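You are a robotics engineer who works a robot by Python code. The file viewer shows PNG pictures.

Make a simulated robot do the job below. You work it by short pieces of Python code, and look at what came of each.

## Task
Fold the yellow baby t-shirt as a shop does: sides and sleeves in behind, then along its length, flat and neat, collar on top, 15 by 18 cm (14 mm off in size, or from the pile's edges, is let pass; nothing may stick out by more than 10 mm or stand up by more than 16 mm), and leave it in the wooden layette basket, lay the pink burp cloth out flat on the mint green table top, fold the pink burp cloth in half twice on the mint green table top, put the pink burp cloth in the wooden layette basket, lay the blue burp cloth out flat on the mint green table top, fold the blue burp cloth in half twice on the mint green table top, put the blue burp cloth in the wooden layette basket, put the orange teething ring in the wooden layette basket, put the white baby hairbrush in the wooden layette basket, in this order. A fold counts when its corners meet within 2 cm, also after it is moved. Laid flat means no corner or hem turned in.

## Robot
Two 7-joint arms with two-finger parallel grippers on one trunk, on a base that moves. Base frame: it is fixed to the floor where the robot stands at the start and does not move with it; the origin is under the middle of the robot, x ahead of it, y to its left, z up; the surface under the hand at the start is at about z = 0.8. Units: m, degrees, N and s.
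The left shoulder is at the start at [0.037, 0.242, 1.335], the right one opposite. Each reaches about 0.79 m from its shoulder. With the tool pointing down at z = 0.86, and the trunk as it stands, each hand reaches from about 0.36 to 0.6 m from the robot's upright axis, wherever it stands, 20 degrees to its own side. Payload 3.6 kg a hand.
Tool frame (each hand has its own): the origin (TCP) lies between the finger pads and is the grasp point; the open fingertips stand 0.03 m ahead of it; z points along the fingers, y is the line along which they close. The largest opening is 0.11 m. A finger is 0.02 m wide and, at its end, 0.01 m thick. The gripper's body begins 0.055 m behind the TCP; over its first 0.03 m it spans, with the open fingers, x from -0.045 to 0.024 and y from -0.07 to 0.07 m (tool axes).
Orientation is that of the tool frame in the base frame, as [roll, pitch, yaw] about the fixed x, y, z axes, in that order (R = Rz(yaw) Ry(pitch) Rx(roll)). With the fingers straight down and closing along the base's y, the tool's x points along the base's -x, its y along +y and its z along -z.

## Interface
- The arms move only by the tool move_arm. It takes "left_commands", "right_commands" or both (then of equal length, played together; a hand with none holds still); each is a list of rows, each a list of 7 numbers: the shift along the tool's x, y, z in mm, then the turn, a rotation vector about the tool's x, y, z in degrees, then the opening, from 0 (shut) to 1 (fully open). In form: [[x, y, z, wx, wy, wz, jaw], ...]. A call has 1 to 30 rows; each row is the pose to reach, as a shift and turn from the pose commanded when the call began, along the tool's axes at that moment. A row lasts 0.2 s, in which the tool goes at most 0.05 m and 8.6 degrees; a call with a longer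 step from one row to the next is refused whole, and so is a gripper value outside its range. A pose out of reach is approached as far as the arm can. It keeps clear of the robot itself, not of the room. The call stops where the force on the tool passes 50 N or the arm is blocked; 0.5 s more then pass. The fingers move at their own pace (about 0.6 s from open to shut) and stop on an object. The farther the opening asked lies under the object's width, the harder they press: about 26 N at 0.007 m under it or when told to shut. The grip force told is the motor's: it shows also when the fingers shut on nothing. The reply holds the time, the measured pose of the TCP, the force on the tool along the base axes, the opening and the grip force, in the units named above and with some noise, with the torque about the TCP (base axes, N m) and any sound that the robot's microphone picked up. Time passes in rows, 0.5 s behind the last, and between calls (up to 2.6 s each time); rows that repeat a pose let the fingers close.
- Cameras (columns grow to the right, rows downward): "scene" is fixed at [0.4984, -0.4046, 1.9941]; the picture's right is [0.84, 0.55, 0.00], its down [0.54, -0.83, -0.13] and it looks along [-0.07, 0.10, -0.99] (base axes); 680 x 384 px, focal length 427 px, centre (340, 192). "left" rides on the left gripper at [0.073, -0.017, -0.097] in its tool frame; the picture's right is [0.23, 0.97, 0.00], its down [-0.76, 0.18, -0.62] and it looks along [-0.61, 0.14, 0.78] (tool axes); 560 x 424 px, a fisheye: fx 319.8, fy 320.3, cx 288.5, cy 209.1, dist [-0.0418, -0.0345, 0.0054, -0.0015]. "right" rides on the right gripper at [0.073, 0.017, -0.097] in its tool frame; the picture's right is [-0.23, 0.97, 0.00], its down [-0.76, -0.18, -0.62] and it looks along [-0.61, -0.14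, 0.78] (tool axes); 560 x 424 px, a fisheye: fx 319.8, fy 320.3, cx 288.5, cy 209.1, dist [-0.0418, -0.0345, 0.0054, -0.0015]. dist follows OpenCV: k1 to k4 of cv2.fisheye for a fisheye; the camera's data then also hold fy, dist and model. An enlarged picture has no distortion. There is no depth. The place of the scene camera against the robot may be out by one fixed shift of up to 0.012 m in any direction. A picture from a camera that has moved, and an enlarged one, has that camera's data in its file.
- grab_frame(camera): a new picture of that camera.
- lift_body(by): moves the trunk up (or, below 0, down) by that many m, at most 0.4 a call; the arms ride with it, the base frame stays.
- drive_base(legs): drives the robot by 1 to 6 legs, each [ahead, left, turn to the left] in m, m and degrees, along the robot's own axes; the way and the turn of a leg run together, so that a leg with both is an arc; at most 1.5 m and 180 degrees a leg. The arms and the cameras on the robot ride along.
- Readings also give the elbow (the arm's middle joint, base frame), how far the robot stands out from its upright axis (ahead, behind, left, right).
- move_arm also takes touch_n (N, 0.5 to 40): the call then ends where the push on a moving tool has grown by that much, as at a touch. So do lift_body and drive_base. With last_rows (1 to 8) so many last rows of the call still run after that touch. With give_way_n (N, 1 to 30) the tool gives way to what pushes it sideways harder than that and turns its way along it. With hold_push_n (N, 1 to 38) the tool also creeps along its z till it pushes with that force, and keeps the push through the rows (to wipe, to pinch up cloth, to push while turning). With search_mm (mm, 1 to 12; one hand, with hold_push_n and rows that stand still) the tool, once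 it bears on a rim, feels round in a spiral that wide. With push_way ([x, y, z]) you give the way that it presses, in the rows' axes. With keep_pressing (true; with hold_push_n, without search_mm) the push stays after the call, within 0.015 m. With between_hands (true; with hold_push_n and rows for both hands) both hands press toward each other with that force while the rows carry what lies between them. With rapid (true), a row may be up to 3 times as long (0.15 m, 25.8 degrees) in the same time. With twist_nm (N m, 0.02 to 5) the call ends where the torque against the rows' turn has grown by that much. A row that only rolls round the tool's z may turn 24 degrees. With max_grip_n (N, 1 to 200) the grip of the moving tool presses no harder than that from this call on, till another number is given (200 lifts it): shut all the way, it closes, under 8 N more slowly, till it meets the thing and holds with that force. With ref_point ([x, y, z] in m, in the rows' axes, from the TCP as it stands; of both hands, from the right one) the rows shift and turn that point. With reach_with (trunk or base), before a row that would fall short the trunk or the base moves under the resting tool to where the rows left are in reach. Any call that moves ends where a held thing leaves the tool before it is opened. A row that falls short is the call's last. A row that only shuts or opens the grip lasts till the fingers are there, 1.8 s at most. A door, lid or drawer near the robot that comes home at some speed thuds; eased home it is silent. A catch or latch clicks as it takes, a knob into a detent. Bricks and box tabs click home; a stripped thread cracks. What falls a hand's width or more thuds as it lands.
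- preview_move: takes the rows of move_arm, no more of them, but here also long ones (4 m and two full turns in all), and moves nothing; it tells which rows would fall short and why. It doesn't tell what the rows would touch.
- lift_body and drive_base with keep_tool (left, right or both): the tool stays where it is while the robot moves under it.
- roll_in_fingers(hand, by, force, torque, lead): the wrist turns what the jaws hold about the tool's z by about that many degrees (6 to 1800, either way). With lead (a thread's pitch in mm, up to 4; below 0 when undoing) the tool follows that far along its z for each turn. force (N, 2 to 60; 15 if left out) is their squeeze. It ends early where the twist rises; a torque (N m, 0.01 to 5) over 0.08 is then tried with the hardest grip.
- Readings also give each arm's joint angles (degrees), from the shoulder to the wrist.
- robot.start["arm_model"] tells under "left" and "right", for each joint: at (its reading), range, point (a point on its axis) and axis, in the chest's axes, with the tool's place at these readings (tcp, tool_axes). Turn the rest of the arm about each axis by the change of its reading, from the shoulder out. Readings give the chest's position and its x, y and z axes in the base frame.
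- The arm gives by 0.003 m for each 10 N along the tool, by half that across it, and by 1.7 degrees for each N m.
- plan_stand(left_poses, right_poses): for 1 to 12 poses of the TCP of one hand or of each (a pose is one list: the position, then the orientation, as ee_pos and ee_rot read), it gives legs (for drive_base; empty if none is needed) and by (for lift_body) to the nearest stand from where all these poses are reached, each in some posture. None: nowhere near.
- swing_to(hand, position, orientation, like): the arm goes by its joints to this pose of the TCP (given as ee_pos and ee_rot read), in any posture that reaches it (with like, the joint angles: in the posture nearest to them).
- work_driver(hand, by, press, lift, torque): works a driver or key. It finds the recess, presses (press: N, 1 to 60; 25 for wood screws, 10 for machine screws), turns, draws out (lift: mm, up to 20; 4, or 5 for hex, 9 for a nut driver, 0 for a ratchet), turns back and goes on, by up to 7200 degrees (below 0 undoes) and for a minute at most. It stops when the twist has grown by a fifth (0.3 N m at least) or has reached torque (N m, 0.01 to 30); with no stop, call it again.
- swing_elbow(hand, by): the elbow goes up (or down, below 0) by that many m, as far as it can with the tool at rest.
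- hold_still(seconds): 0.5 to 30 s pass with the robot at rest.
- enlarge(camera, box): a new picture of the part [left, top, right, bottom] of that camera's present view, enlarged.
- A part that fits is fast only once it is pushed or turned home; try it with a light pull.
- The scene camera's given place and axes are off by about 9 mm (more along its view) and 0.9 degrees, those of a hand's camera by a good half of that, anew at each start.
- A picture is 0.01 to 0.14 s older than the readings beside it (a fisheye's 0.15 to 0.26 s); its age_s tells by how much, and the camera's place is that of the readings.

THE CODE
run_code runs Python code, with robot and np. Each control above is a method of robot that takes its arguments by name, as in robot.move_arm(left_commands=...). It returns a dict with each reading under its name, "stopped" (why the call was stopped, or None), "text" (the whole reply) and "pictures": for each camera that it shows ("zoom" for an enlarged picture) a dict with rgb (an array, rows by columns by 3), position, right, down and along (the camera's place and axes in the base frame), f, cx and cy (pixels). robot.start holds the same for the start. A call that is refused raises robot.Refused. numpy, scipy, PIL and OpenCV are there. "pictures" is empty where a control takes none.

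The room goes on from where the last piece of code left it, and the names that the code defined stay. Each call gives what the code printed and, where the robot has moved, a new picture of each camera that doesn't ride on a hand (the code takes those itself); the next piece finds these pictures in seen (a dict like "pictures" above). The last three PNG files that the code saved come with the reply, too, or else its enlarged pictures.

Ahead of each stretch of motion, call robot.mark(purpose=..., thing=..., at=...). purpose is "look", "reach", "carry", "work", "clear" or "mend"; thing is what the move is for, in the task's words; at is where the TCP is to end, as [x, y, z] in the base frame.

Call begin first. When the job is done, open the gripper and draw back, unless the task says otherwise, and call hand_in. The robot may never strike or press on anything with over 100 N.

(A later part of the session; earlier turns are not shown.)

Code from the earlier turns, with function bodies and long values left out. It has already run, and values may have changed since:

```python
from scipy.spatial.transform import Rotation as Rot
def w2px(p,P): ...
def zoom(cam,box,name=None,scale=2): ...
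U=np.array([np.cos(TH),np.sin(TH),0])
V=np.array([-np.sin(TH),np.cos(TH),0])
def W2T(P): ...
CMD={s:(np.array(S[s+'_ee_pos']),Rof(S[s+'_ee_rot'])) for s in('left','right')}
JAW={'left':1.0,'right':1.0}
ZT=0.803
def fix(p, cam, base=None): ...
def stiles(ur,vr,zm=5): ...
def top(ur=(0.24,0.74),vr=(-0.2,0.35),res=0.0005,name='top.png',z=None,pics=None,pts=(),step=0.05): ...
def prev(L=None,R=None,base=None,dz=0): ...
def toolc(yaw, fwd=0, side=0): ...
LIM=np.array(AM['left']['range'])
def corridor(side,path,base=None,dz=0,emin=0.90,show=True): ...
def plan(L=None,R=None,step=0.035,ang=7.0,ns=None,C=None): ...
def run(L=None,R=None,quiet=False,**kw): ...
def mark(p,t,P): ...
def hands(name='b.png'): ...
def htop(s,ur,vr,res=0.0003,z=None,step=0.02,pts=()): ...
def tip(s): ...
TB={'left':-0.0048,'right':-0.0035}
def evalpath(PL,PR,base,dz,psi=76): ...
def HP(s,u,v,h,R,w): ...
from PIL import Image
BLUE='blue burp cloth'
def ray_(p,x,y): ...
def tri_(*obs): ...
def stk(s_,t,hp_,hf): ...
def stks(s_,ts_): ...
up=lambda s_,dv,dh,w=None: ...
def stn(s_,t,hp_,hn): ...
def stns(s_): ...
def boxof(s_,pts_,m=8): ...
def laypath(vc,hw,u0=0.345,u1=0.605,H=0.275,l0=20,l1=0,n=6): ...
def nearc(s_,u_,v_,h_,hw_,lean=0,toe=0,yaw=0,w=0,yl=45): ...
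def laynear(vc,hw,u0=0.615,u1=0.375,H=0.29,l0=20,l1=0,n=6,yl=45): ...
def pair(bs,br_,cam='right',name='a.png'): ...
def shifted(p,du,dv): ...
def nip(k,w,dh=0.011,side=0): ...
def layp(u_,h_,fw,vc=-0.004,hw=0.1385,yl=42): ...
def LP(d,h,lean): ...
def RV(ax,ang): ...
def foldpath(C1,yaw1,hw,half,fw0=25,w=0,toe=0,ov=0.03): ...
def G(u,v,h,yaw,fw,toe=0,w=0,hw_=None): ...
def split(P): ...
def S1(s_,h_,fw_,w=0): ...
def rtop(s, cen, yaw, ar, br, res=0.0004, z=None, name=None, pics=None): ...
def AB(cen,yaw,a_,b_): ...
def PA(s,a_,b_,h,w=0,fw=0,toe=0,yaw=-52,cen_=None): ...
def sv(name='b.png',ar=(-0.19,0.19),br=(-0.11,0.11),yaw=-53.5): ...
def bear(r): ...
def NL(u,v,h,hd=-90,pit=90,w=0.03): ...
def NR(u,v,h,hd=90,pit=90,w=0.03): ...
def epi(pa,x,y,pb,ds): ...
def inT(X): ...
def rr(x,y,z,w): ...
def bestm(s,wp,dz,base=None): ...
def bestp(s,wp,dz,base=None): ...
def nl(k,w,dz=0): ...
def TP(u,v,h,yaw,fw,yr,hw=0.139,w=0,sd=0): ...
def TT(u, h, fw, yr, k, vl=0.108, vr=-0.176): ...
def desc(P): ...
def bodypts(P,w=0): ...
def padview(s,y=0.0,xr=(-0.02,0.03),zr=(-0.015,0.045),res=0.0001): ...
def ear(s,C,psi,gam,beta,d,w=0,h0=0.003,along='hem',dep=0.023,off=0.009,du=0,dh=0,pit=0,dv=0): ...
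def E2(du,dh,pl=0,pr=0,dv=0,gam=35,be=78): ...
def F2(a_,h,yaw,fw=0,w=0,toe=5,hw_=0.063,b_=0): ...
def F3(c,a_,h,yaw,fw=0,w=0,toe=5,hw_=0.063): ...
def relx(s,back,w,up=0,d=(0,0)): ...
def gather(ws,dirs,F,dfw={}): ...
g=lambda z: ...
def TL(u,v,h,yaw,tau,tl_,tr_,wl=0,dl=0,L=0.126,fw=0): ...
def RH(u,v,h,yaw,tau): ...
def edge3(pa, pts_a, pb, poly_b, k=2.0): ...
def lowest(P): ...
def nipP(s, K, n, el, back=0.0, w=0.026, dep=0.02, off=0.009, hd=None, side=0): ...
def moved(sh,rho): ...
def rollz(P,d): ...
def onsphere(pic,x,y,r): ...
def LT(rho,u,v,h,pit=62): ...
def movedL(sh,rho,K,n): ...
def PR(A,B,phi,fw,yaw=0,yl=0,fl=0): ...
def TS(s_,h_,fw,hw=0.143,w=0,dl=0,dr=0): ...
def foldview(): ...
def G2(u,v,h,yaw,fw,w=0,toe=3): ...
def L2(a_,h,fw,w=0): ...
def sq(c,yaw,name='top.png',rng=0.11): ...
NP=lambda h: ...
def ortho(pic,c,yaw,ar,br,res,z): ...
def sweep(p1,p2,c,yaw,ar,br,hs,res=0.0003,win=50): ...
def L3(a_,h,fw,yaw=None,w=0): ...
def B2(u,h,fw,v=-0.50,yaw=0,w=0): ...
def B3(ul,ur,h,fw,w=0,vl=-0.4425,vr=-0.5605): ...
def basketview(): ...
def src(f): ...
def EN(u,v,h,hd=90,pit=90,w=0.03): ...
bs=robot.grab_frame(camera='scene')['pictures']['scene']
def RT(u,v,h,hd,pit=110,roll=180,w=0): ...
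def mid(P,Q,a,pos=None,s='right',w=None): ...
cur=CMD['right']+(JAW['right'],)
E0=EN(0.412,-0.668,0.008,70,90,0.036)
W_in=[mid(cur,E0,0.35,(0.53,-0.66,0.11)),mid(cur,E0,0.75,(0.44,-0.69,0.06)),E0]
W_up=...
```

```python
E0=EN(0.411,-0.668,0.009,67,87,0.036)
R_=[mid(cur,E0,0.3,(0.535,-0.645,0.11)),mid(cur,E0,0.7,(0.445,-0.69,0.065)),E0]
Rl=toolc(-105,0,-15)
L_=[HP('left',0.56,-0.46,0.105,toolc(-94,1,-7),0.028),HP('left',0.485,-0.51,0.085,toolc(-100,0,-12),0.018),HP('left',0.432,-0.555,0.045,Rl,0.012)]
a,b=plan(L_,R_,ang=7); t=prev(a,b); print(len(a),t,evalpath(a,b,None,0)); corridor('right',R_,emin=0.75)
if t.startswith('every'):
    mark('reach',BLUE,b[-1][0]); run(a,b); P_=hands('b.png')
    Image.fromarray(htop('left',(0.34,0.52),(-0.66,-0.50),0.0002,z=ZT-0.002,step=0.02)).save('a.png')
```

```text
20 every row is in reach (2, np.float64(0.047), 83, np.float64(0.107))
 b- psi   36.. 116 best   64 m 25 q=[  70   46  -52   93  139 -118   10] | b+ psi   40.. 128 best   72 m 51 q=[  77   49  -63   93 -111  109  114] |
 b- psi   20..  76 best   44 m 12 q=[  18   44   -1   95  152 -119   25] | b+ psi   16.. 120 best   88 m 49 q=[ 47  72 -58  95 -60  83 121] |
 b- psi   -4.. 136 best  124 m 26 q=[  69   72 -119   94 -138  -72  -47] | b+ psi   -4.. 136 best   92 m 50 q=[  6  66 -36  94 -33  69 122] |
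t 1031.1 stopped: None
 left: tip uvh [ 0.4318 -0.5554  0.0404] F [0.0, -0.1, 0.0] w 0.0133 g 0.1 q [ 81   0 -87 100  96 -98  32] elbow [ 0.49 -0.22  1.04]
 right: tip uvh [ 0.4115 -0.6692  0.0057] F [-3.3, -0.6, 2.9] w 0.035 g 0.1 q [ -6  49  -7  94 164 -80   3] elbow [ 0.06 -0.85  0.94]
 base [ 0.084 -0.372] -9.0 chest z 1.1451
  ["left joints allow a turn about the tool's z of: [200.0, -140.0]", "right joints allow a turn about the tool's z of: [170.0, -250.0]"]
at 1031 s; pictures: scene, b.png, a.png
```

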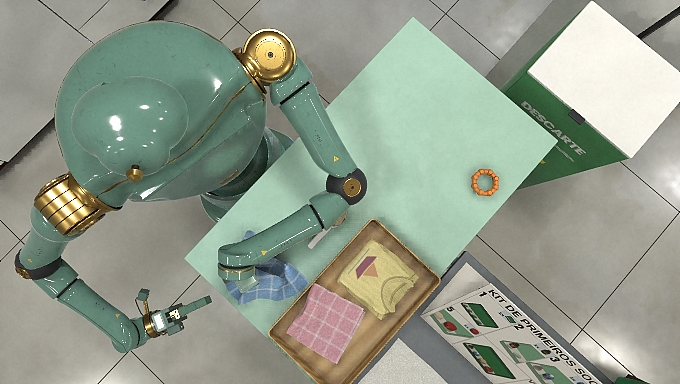

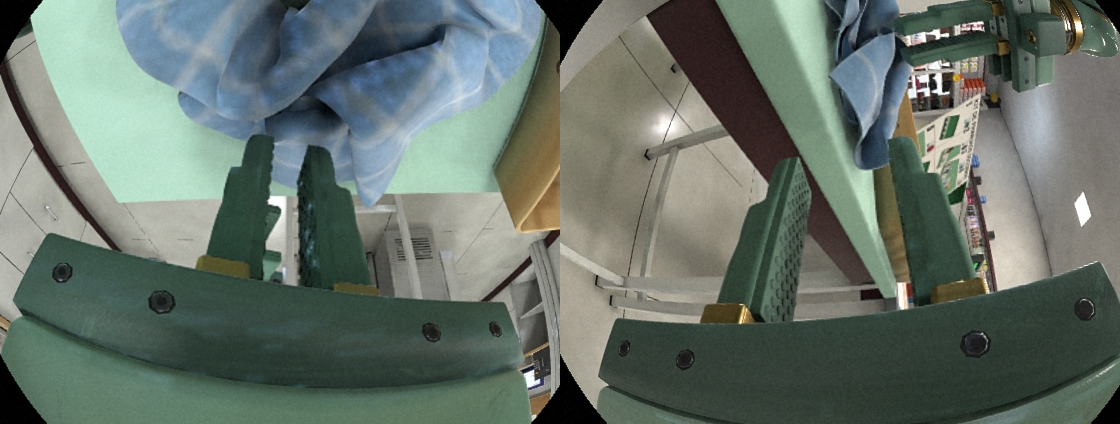

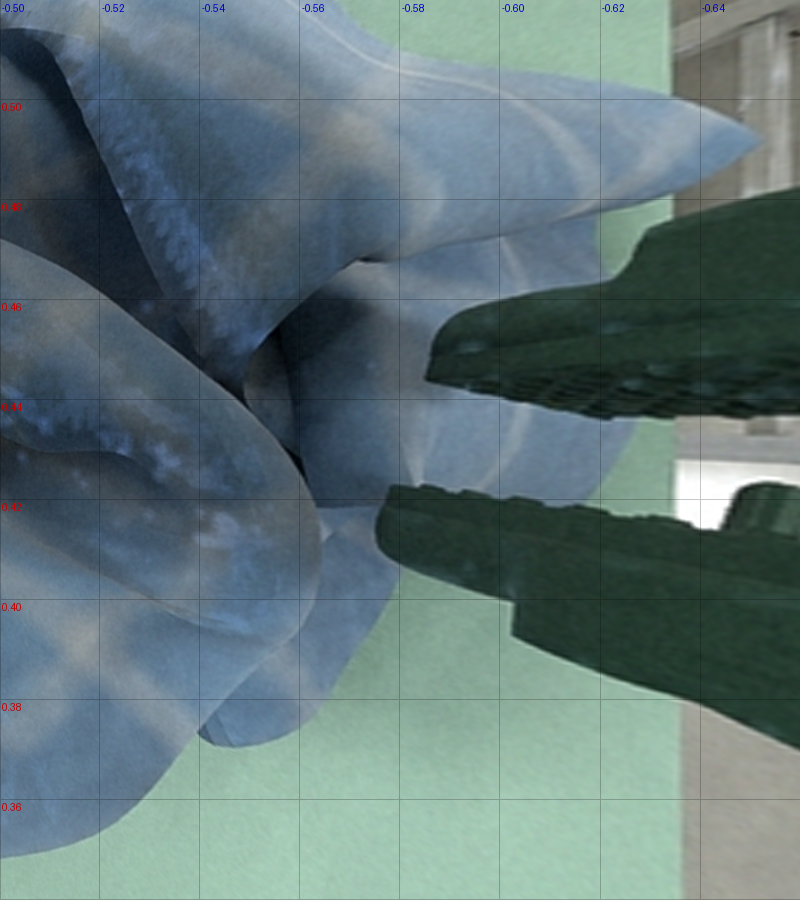

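```python
zr=fix(zoom('right',[200,0,400,200]),'right',P_['right'])
Image.fromarray(g(zr)).resize((1120,1120),Image.LANCZOS).rotate(90).save('a.png')
top((0.33,0.53),(-0.72,-0.52),0.0002,'top.png',step=0.02,z=ZT+0.003,pics=stiles((0.33,0.53),(-0.72,-0.52),6))
print(zr['rgb'].shape)
```

```text
(560, 560, 3)
at 1031 s; pictures: a.png, top.png
```

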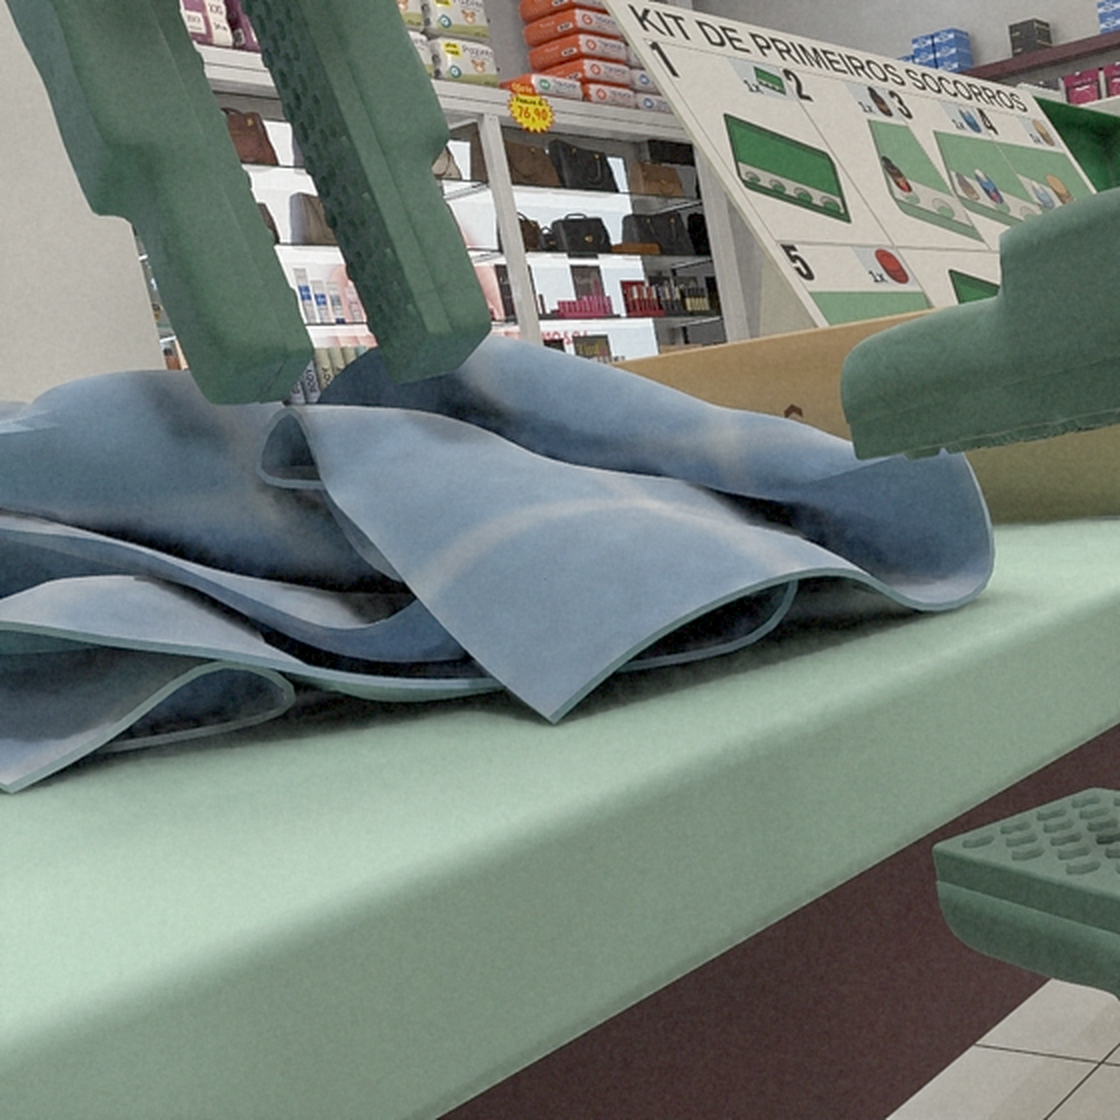

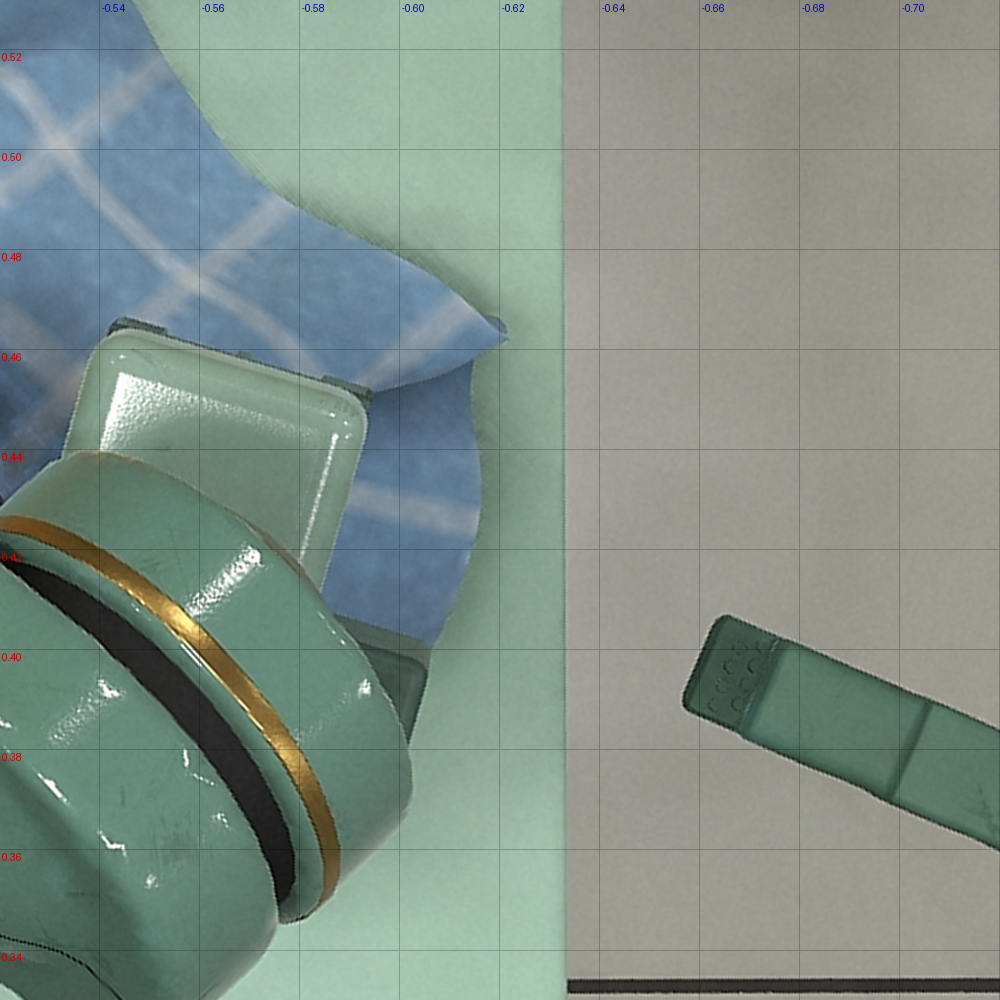

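```python
Rl=toolc(-105,0,-15)
A0=HP('left',0.437,-0.572,0.011,Rl,0.012); A1=HP('left',0.437,-0.629,0.011,Rl,0.012)
a,_=plan([A0],None,ns=[4]); t=prev(a+[A1]); print(t)
if t.startswith('every'):
    mark('work',BLUE,A1[0]); r=run(a,touch_n=5)
    zr=fix(zoom('right',[200,0,400,200]),'right',P_['right']); Image.fromarray(g(zr)).resize((1120,1120),Image.LANCZOS).rotate(90).save('a.png')
```

```text
every row is in reach
t 1033.1 stopped: None
 left: tip uvh [ 0.4375 -0.5724  0.0065] F [-0.5, 0.3, 1.7] w 0.0116 g 1.0 q [ 77  -2 -88  93  91 -94  27] elbow [ 0.48 -0.23  1.02]
 right: tip uvh [ 0.4116 -0.6691  0.0059] F [-3.1, -0.9, 2.9] w 0.035 g 0.0 q [ -6  49  -7  94 164 -80   3] elbow [ 0.06 -0.85  0.93]
 base [ 0.084 -0.372] -9.0 chest z 1.1451
  ["left joints allow a turn about the tool's z of: [200.0, -140.0]"]
at 1033 s; pictures: scene, a.png
```

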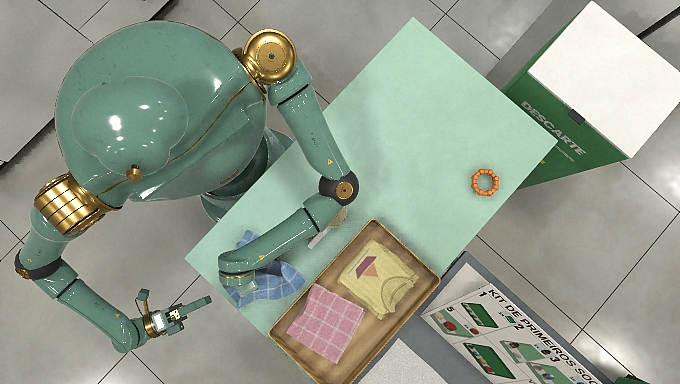

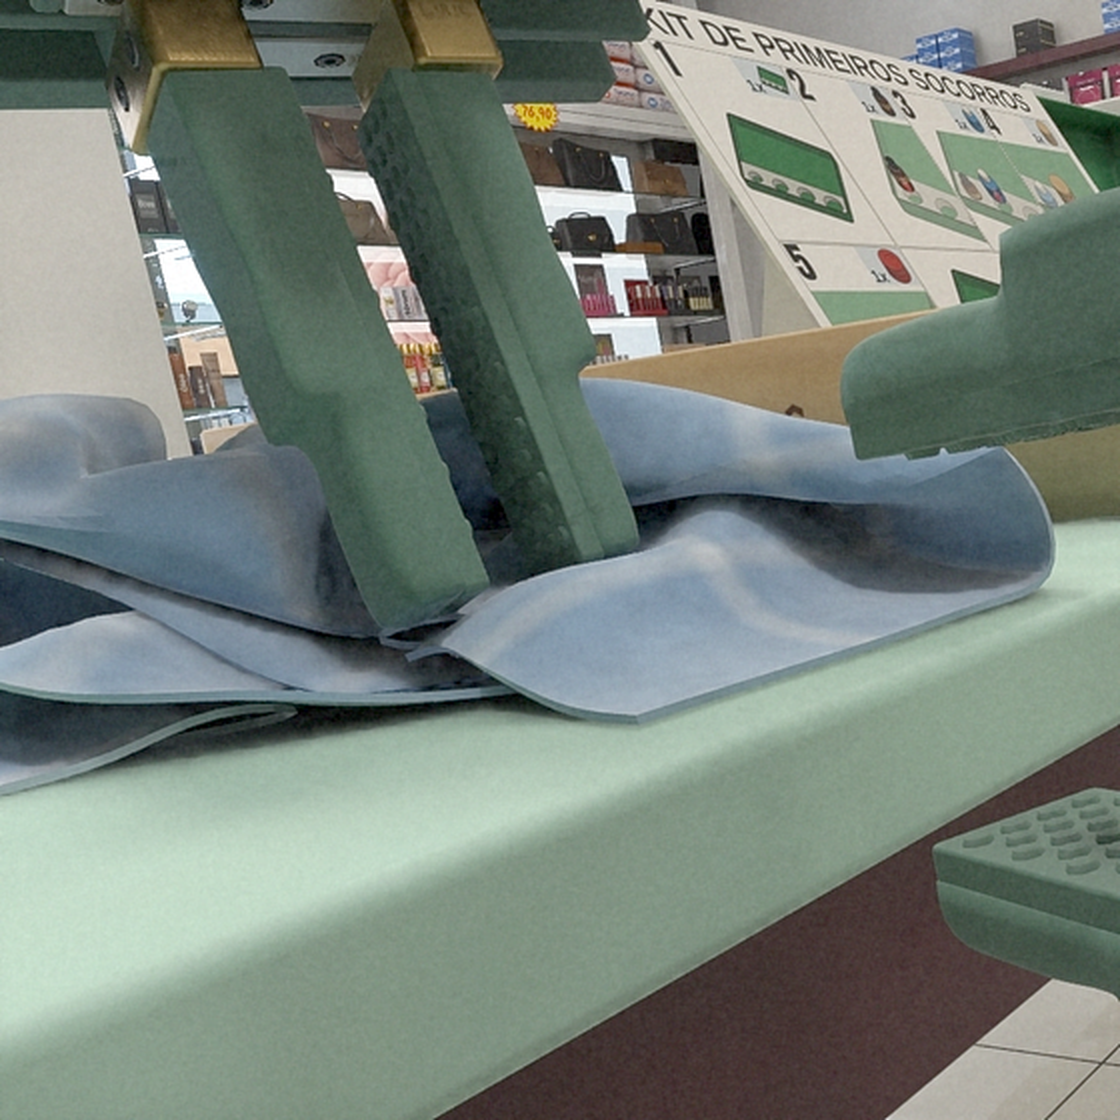

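```python
p,R=CMD['left']; a=[(p-V*0.05*k,R,JAW['left']) for k in(0,0.12,0.3,0.5,0.7,0.88,1,1)]
r=run(a,hold_push_n=3.5)
zr=fix(zoom('right',[200,30,400,230]),'right',P_['right']); Image.fromarray(g(zr)).resize((1120,1120),Image.LANCZOS).rotate(90).save('a.png')
top((0.33,0.53),(-0.72,-0.52),0.0002,'top.png',step=0.02,z=ZT-0.003,pics=stiles((0.33,0.53),(-0.72,-0.52),6))
```

```text
t 1035.1 stopped: None
 left: tip uvh [ 0.438  -0.623   0.0031] F [0.0, 0.4, 1.5] w 0.0115 g 0.0 q [ 76 -12 -88  80  90 -93  22] elbow [ 0.46 -0.28  1.02]
 right: tip uvh [ 0.4116 -0.6692  0.0059] F [-3.1, -0.9, 2.9] w 0.035 g 0.1 q [ -6  49  -7  94 164 -80   3] elbow [ 0.06 -0.85  0.94]
 base [ 0.084 -0.372] -9.0 chest z 1.1451
  ["left joints allow a turn about the tool's z of: [190.0, -150.0]"]
at 1035 s; pictures: scene, a.png, top.png
```

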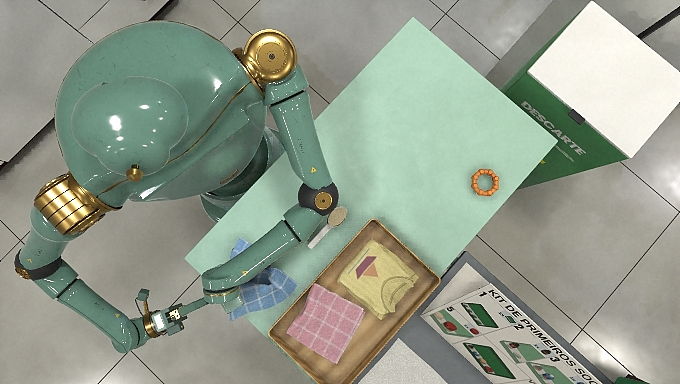

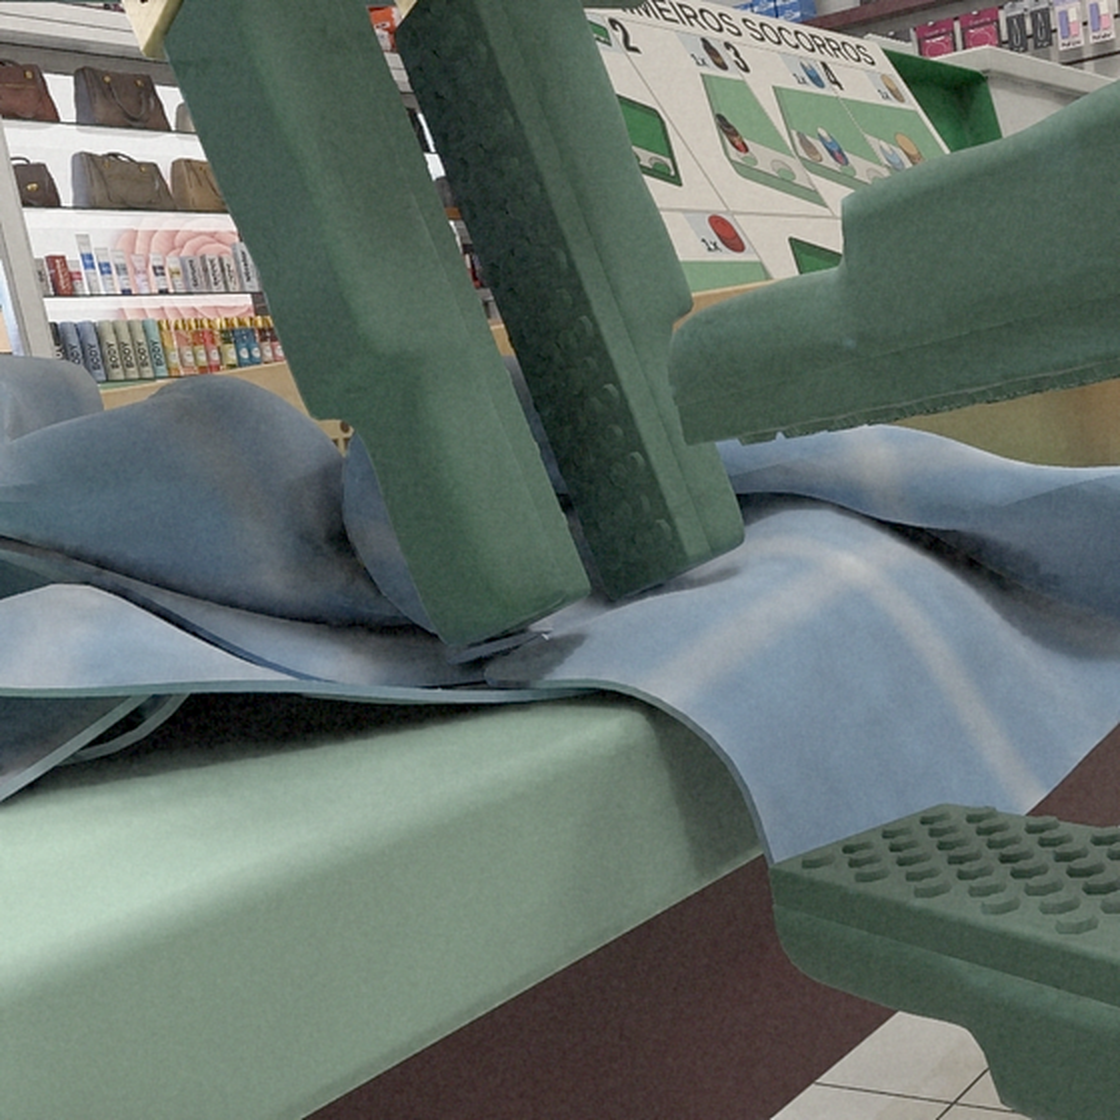

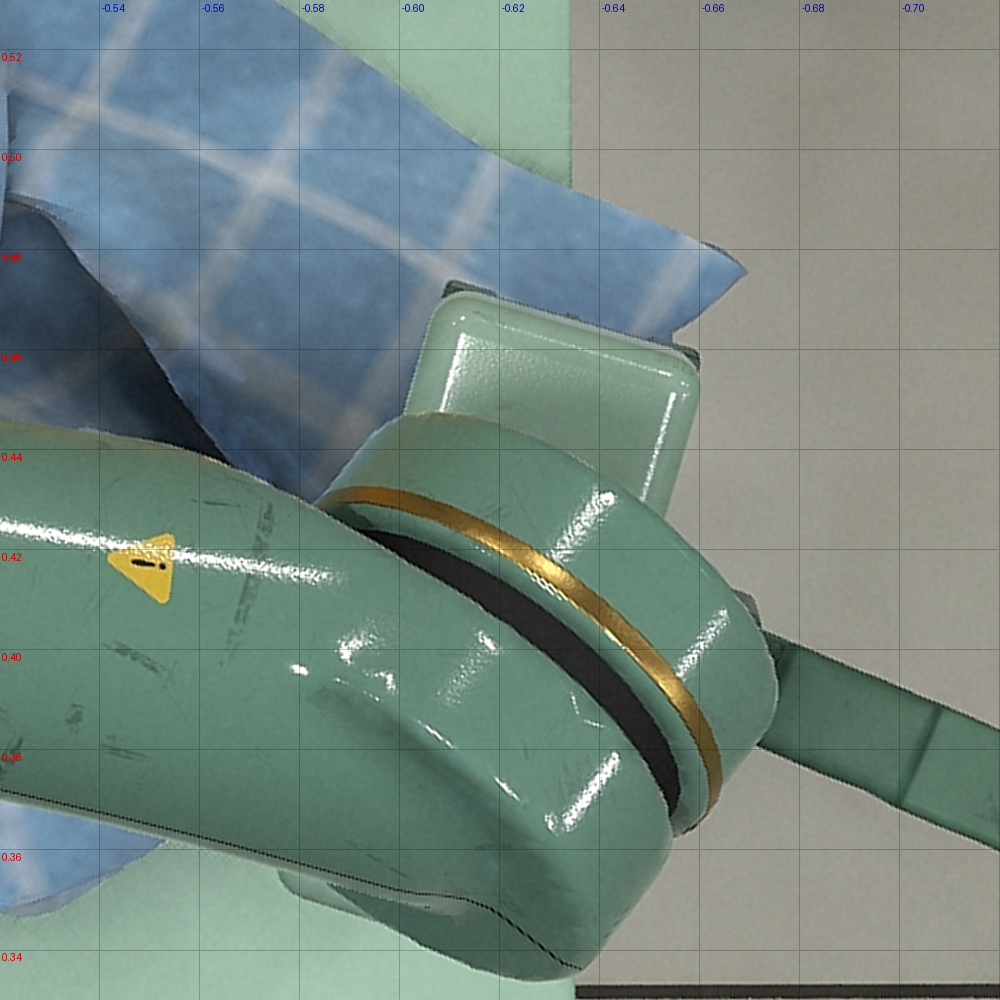

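```python
E1=EN(0.4135,-0.665,-0.001,67,87,0.056)
_,b=plan(None,[E1],ns=[2]); t=prev(None,b+[EN(0.4225,-0.647,-0.001,67,87,0.056)]); print(t)
if t.startswith('every'):
    mark('reach',BLUE,E1[0]); run(None,b); br=robot.grab_frame(camera='right')['pictures']['right']
    zr2=fix(zoom('right',[190,40,370,220]),'right',br); Image.fromarray(g(zr2)).resize((1120,1120),Image.LANCZOS).rotate(90).save('a.png')
    bl=robot.grab_frame(camera='left')['pictures']['left']; zl=fix(zoom('left',[180,100,400,320]),'left',bl); Image.fromarray(g(zl)).resize((840,840),Image.LANCZOS).save('b.png')
```

```text
every row is in reach
t 1036.2 stopped: None
 left: tip uvh [ 0.438  -0.6225  0.0032] F [-0.2, 0.1, 1.3] w 0.0115 g 0.0 q [ 76 -12 -88  80  90 -93  22] elbow [ 0.46 -0.28  1.02]
 right: tip uvh [ 0.4137 -0.6645 -0.0046] F [-3.1, -0.8, 2.8] w 0.056 g 0.0 q [ -5  45  -5  93 160 -83   6] elbow [ 0.06 -0.83  0.92]
 base [ 0.084 -0.372] -9.0 chest z 1.1447
  ["right joints allow a turn about the tool's z of: [170.0, -240.0]"]
at 1036 s; pictures: scene, a.png, b.png
```

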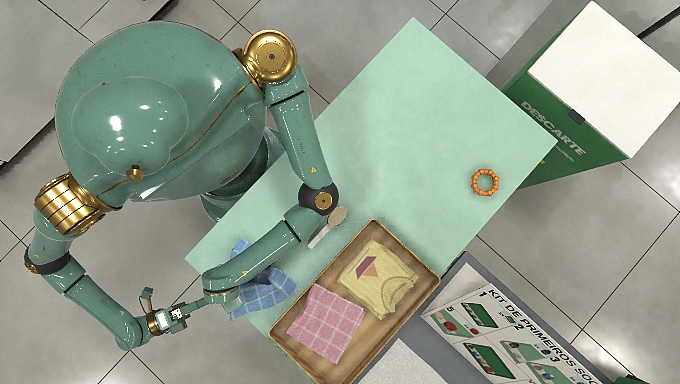

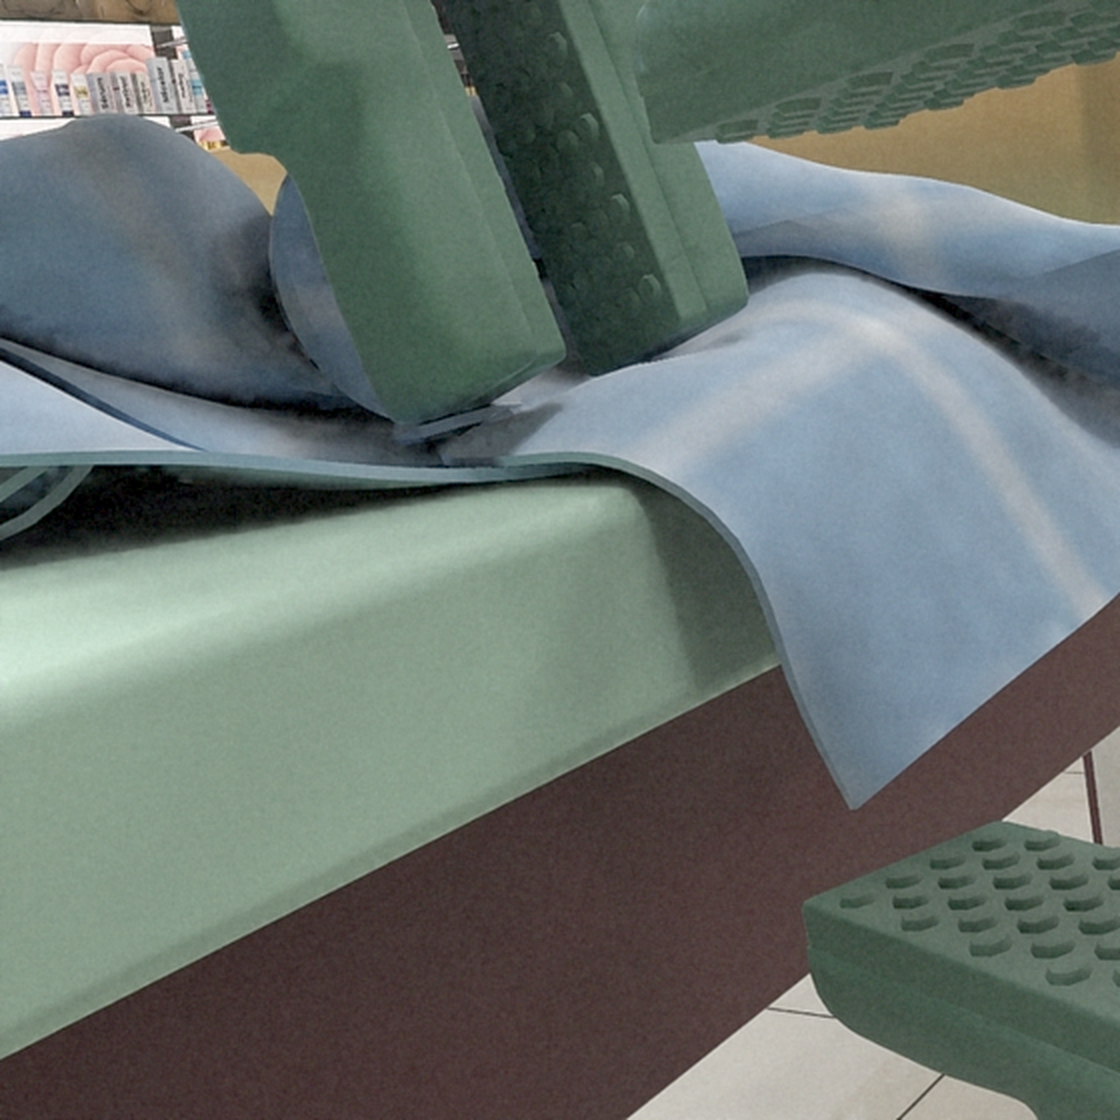

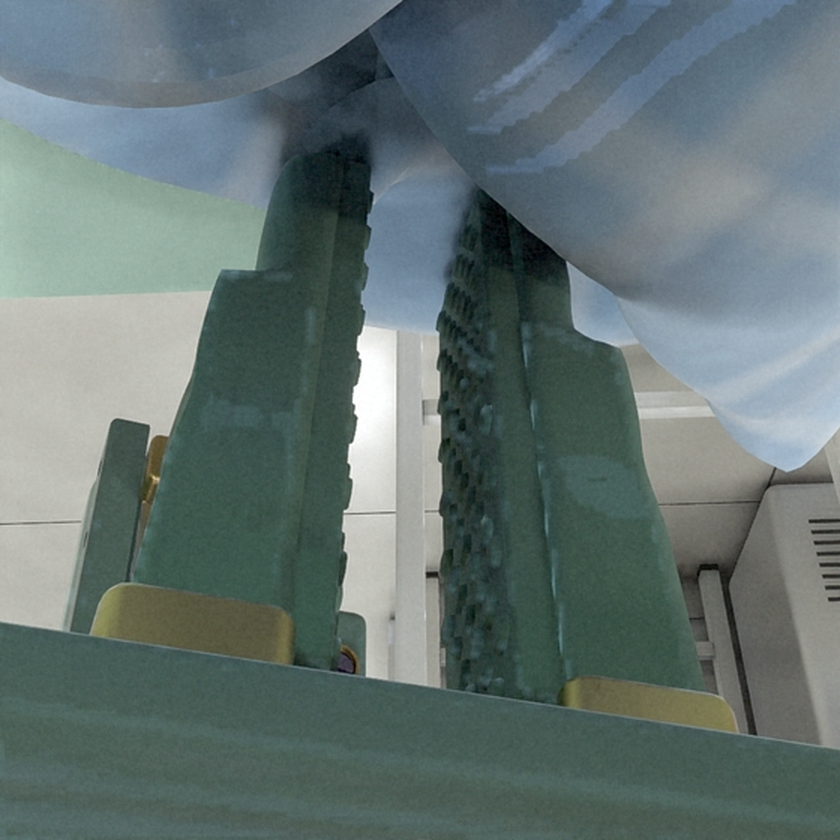

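```python
rp=lambda X,Y:((1120-Y)/2,X/2)
def atu(p,X,Y,u):
    o,d=ray_(p,*rp(X,Y)); k=(u-W2T(o)[0])/(d@U); return np.round(W2T(o+d*k)-[0,0,ZT+TB['right']],4)
def atv(p,X,Y,v):
    o,d=ray_(p,*rp(X,Y)); k=(v-W2T(o)[1])/(d@V); return np.round(W2T(o+d*k)-[0,0,ZT+TB['right']],4)
print('cam',np.round(W2T(zr2['position'])-[0,0,ZT+TB['right']],4))
print('edge2 crossing',tri_((zr,*rp(625,685)),(zr2,*rp(625,463))),atv(zr2,625,463,-0.638))
print('stripe end',tri_((zr,*rp(1040,810)),(zr2,*rp(1105,615))))
print('stripe cross',tri_((zr,*rp(850,565)),(zr2,*rp(880,335))))
for u in(0.405,0.41,0.415,0.42): print(u,atu(zr2,853,808,u),atu(zr2,745,560,u+0.003))
print('table side',[atv(zr2,X,Y,-0.638) for X,Y in((0,1060),(400,855),(770,668),(0,690),(400,560))])
p,R=CMD['right']
for x in(0.01,-0.01):
    q=p+R@np.array([x,-0.028,0.03]); uv=w2px(zr2,q[None])[0]*2; print(np.round(W2T(q)-[0,0,ZT+TB['right']],4),uv[1],1120-uv[0])
```

```text
cam [ 0.3032 -0.7461  0.0225]
edge2 crossing (array([ 0.4203, -0.6376, -0.0007]), np.float64(0.0006)) [ 0.4208 -0.638   0.0026]
stripe end (array([ 0.4474, -0.6712, -0.0231]), np.float64(0.0001))
stripe cross (array([ 0.4569, -0.6435,  0.0055]), np.float64(0.0003))
0.405 [ 0.405  -0.6692 -0.0229] [ 0.408  -0.6604 -0.0036]
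0.41 [ 0.41   -0.6654 -0.0251] [ 0.413  -0.6563 -0.0049]
0.415 [ 0.415  -0.6617 -0.0274] [ 0.418  -0.6522 -0.0061]
0.42 [ 0.42   -0.6579 -0.0296] [ 0.423  -0.6481 -0.0073]
table side [array([ 0.3568, -0.638 , -0.0218]), array([ 0.3882, -0.638 , -0.0218]), array([ 0.4364, -0.638 , -0.0221]), array([ 0.3623, -0.638 ,  0.0003]), array([ 0.394 , -0.638 ,  0.0004])]
[ 0.4038 -0.6619 -0.0291] 781.7451675077239 881.0610915526149
[ 0.4222 -0.6698 -0.0291] 979.3508454918452 800.1546027966847
at 1036 s; pictures: none, as the robot has not moved
```

```python
W=[EN(0.416,-0.663,-0.005,67,87,0.056),EN(0.423,-0.649,-0.005,68,87,0.056),EN(0.424,-0.654,-0.003,69,87,0.038),EN(0.4245,-0.658,0.001,70,87,0.024),EN(0.4245,-0.658,0.006,70,87,0.016)]
_,b=plan(None,W,ns=[1,2,2,2,2]); t=prev(None,b); print(t)
if t.startswith('every'):
    mark('reach',BLUE,W[-1][0]); run(None,b); br=robot.grab_frame(camera='right')['pictures']['right']
    zr3=fix(zoom('right',[200,60,360,220]),'right',br); Image.fromarray(g(zr3)).resize((1120,1120),Image.LANCZOS).rotate(90).save('a.png')
```

```text
every row is in reach
t 1038.2 stopped: None
 left: tip uvh [ 0.4381 -0.6225  0.0031] F [-0.2, 0.1, 1.6] w 0.0115 g 0.0 q [ 76 -12 -88  80  90 -93  22] elbow [ 0.46 -0.28  1.02]
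 right: tip uvh [ 0.4247 -0.6574  0.003 ] F [-3.1, -1.0, 2.7] w 0.0158 g 0.0 q [ -1  42  -5  91 158 -88  12] elbow [ 0.08 -0.82  0.91]
 base [ 0.084 -0.372] -9.0 chest z 1.1459
  ["right joints allow a turn about the tool's z of: [160.0, -240.0]"]
at 1038 s; pictures: scene, a.png
```

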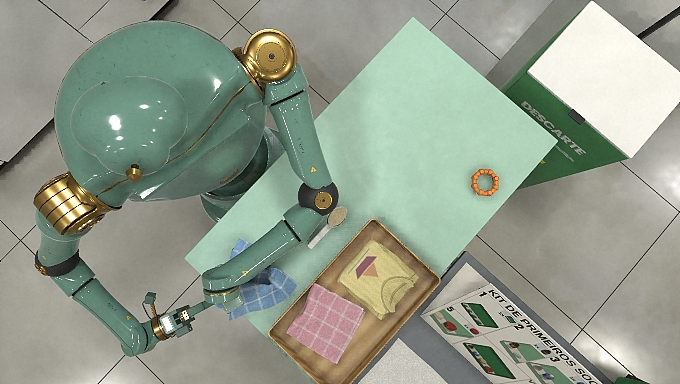

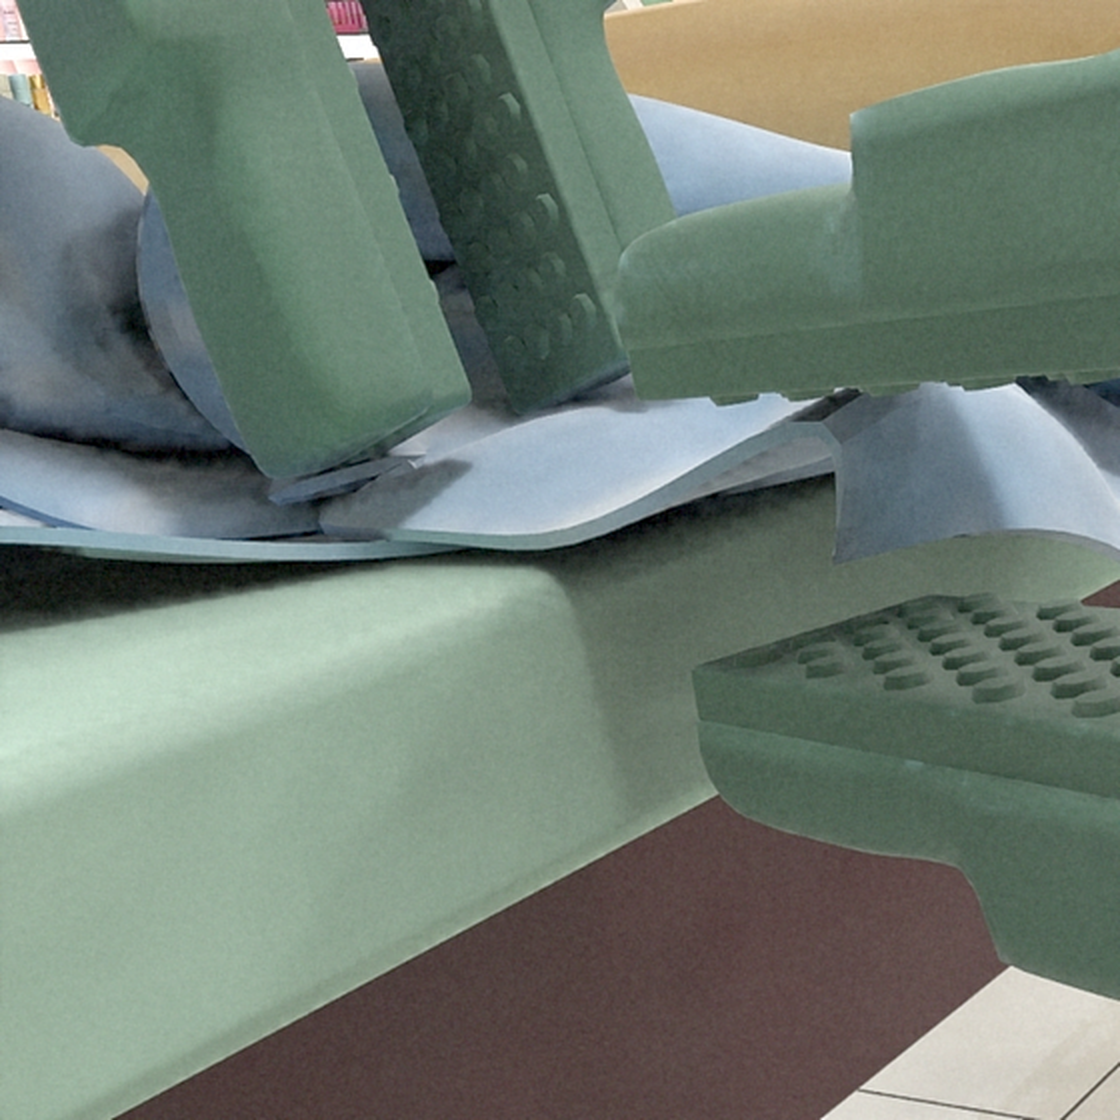

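```python
br=robot.grab_frame(camera='right')['pictures']['right']
zr3=fix(zoom('right',[235,120,335,220]),'right',br); Image.fromarray(g(zr3)).resize((1120,1120),Image.LANCZOS).rotate(90).save('a.png')
bl=robot.grab_frame(camera='left')['pictures']['left']; zl=fix(zoom('left',[230,130,370,270]),'left',bl); Image.fromarray(g(zl)).resize((840,840),Image.LANCZOS).save('b.png')
print(tip('right'),JAW)
```

```text
[ 0.4247 -0.6574  0.003 ] {'left': 0.1090909090909091, 'right': 0.14545454545454545}
at 1038 s; pictures: a.png, b.png
```

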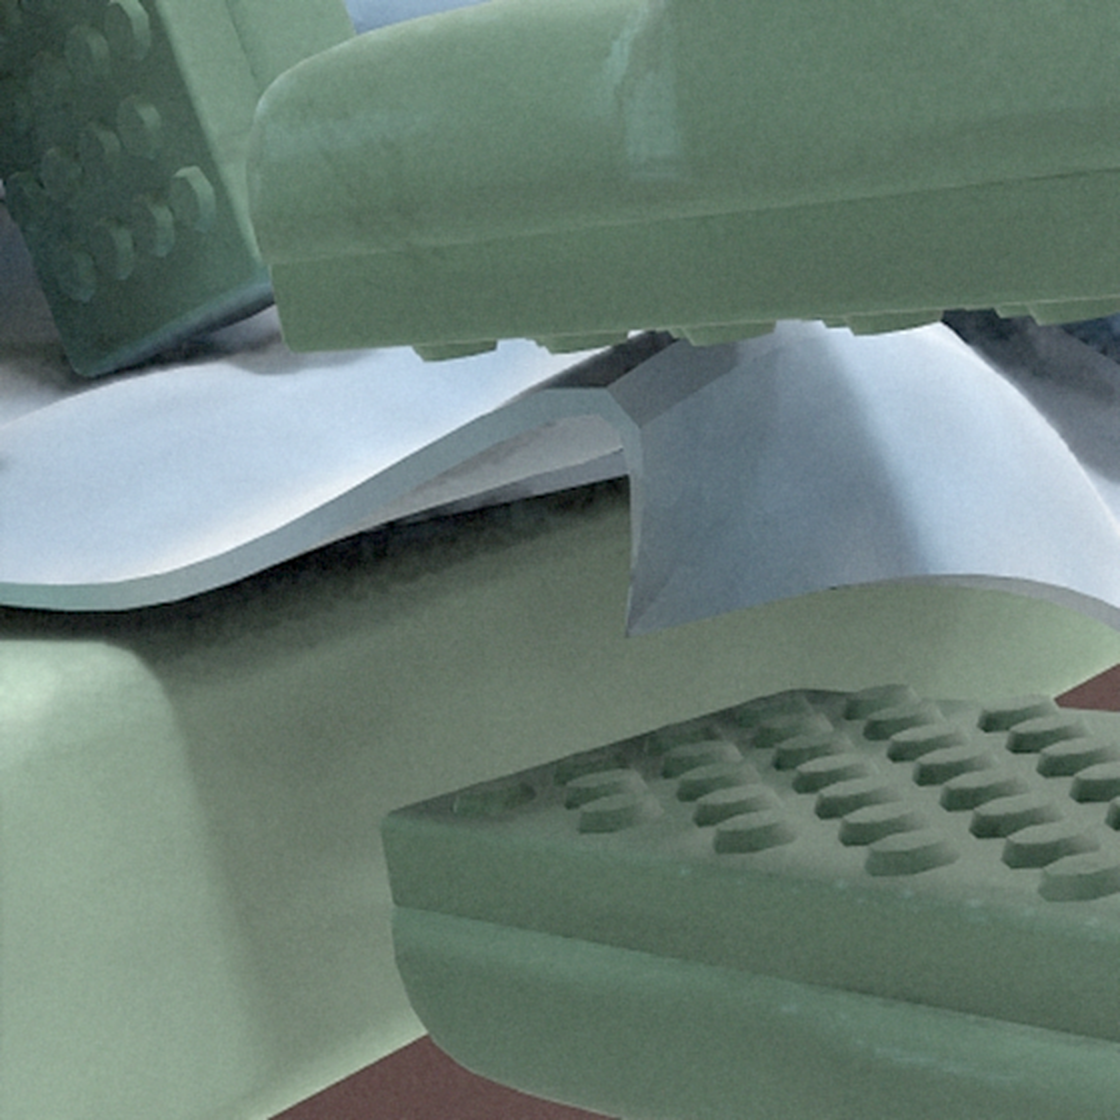

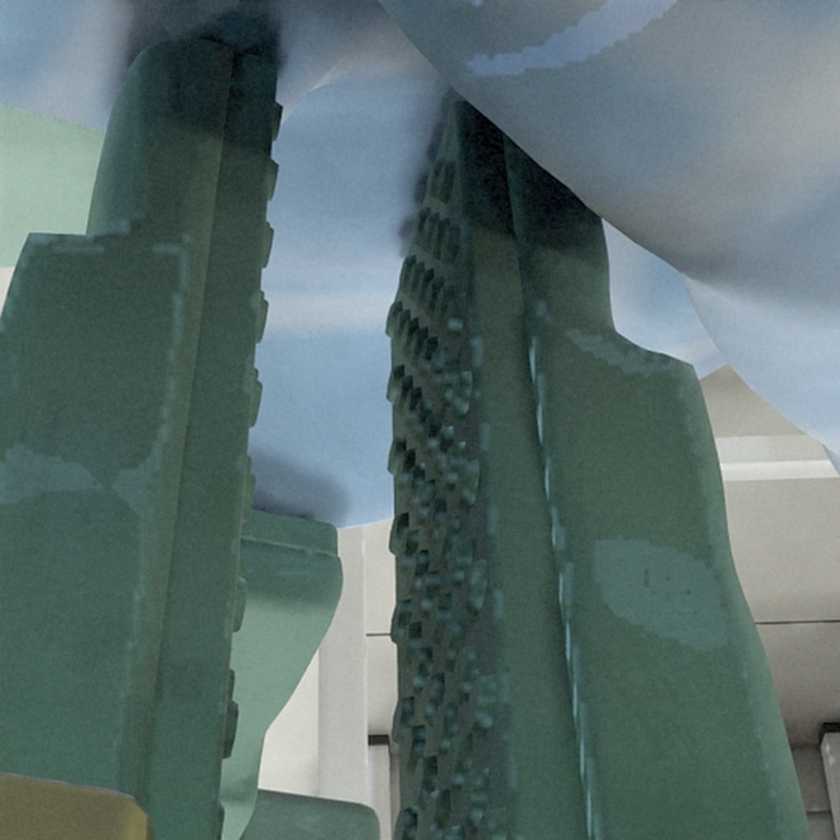

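```python
W=[EN(0.4205,-0.670,0.006,70,87,0.02)]
_,b=plan(None,W,ns=[3]); run(None,b); br=robot.grab_frame(camera='right')['pictures']['right']
zr3=fix(zoom('right',[225,90,345,210]),'right',br); Image.fromarray(g(zr3)).resize((1120,1120),Image.LANCZOS).rotate(90).save('a.png')
```

```text
t 1039.3 stopped: None
 left: tip uvh [ 0.4381 -0.6225  0.0031] F [-0.1, 0.1, 1.7] w 0.0115 g 0.0 q [ 76 -12 -88  80  90 -93  22] elbow [ 0.46 -0.28  1.02]
 right: tip uvh [ 0.4207 -0.6705  0.0027] F [-3.0, -1.0, 3.1] w 0.0188 g 0.0 q [ -2  42  -2  90 159 -91  13] elbow [ 0.07 -0.82  0.91]
 base [ 0.084 -0.372] -9.0 chest z 1.1451
  ["right joints allow a turn about the tool's z of: [160.0, -240.0]"]
at 1039 s; pictures: scene, a.png
```

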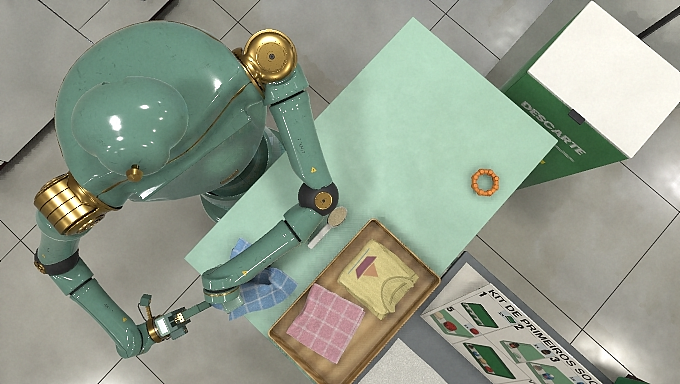

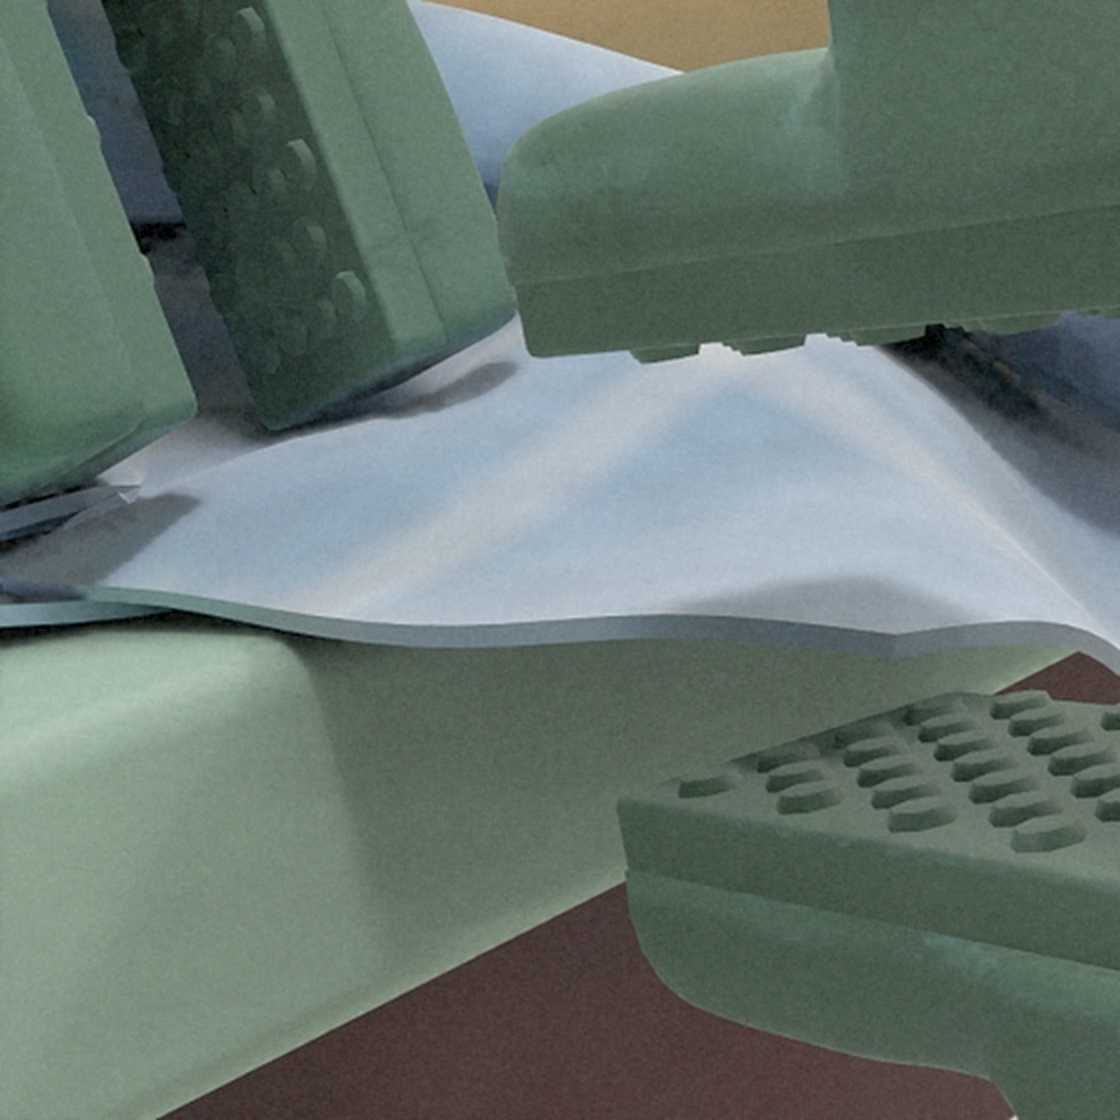

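```python
W=[EN(0.4235,-0.662,0.007,70,87,0.02)]
_,b=plan(None,W,ns=[2]); run(None,b,quiet=True)
z0=fix(zoom('right',[225,100,345,220]),'right',br)
Image.fromarray(g(z0)).resize((840,840),Image.LANCZOS).rotate(90).save('a.png')
```

```text
at 1040 s; pictures: scene, a.png
```

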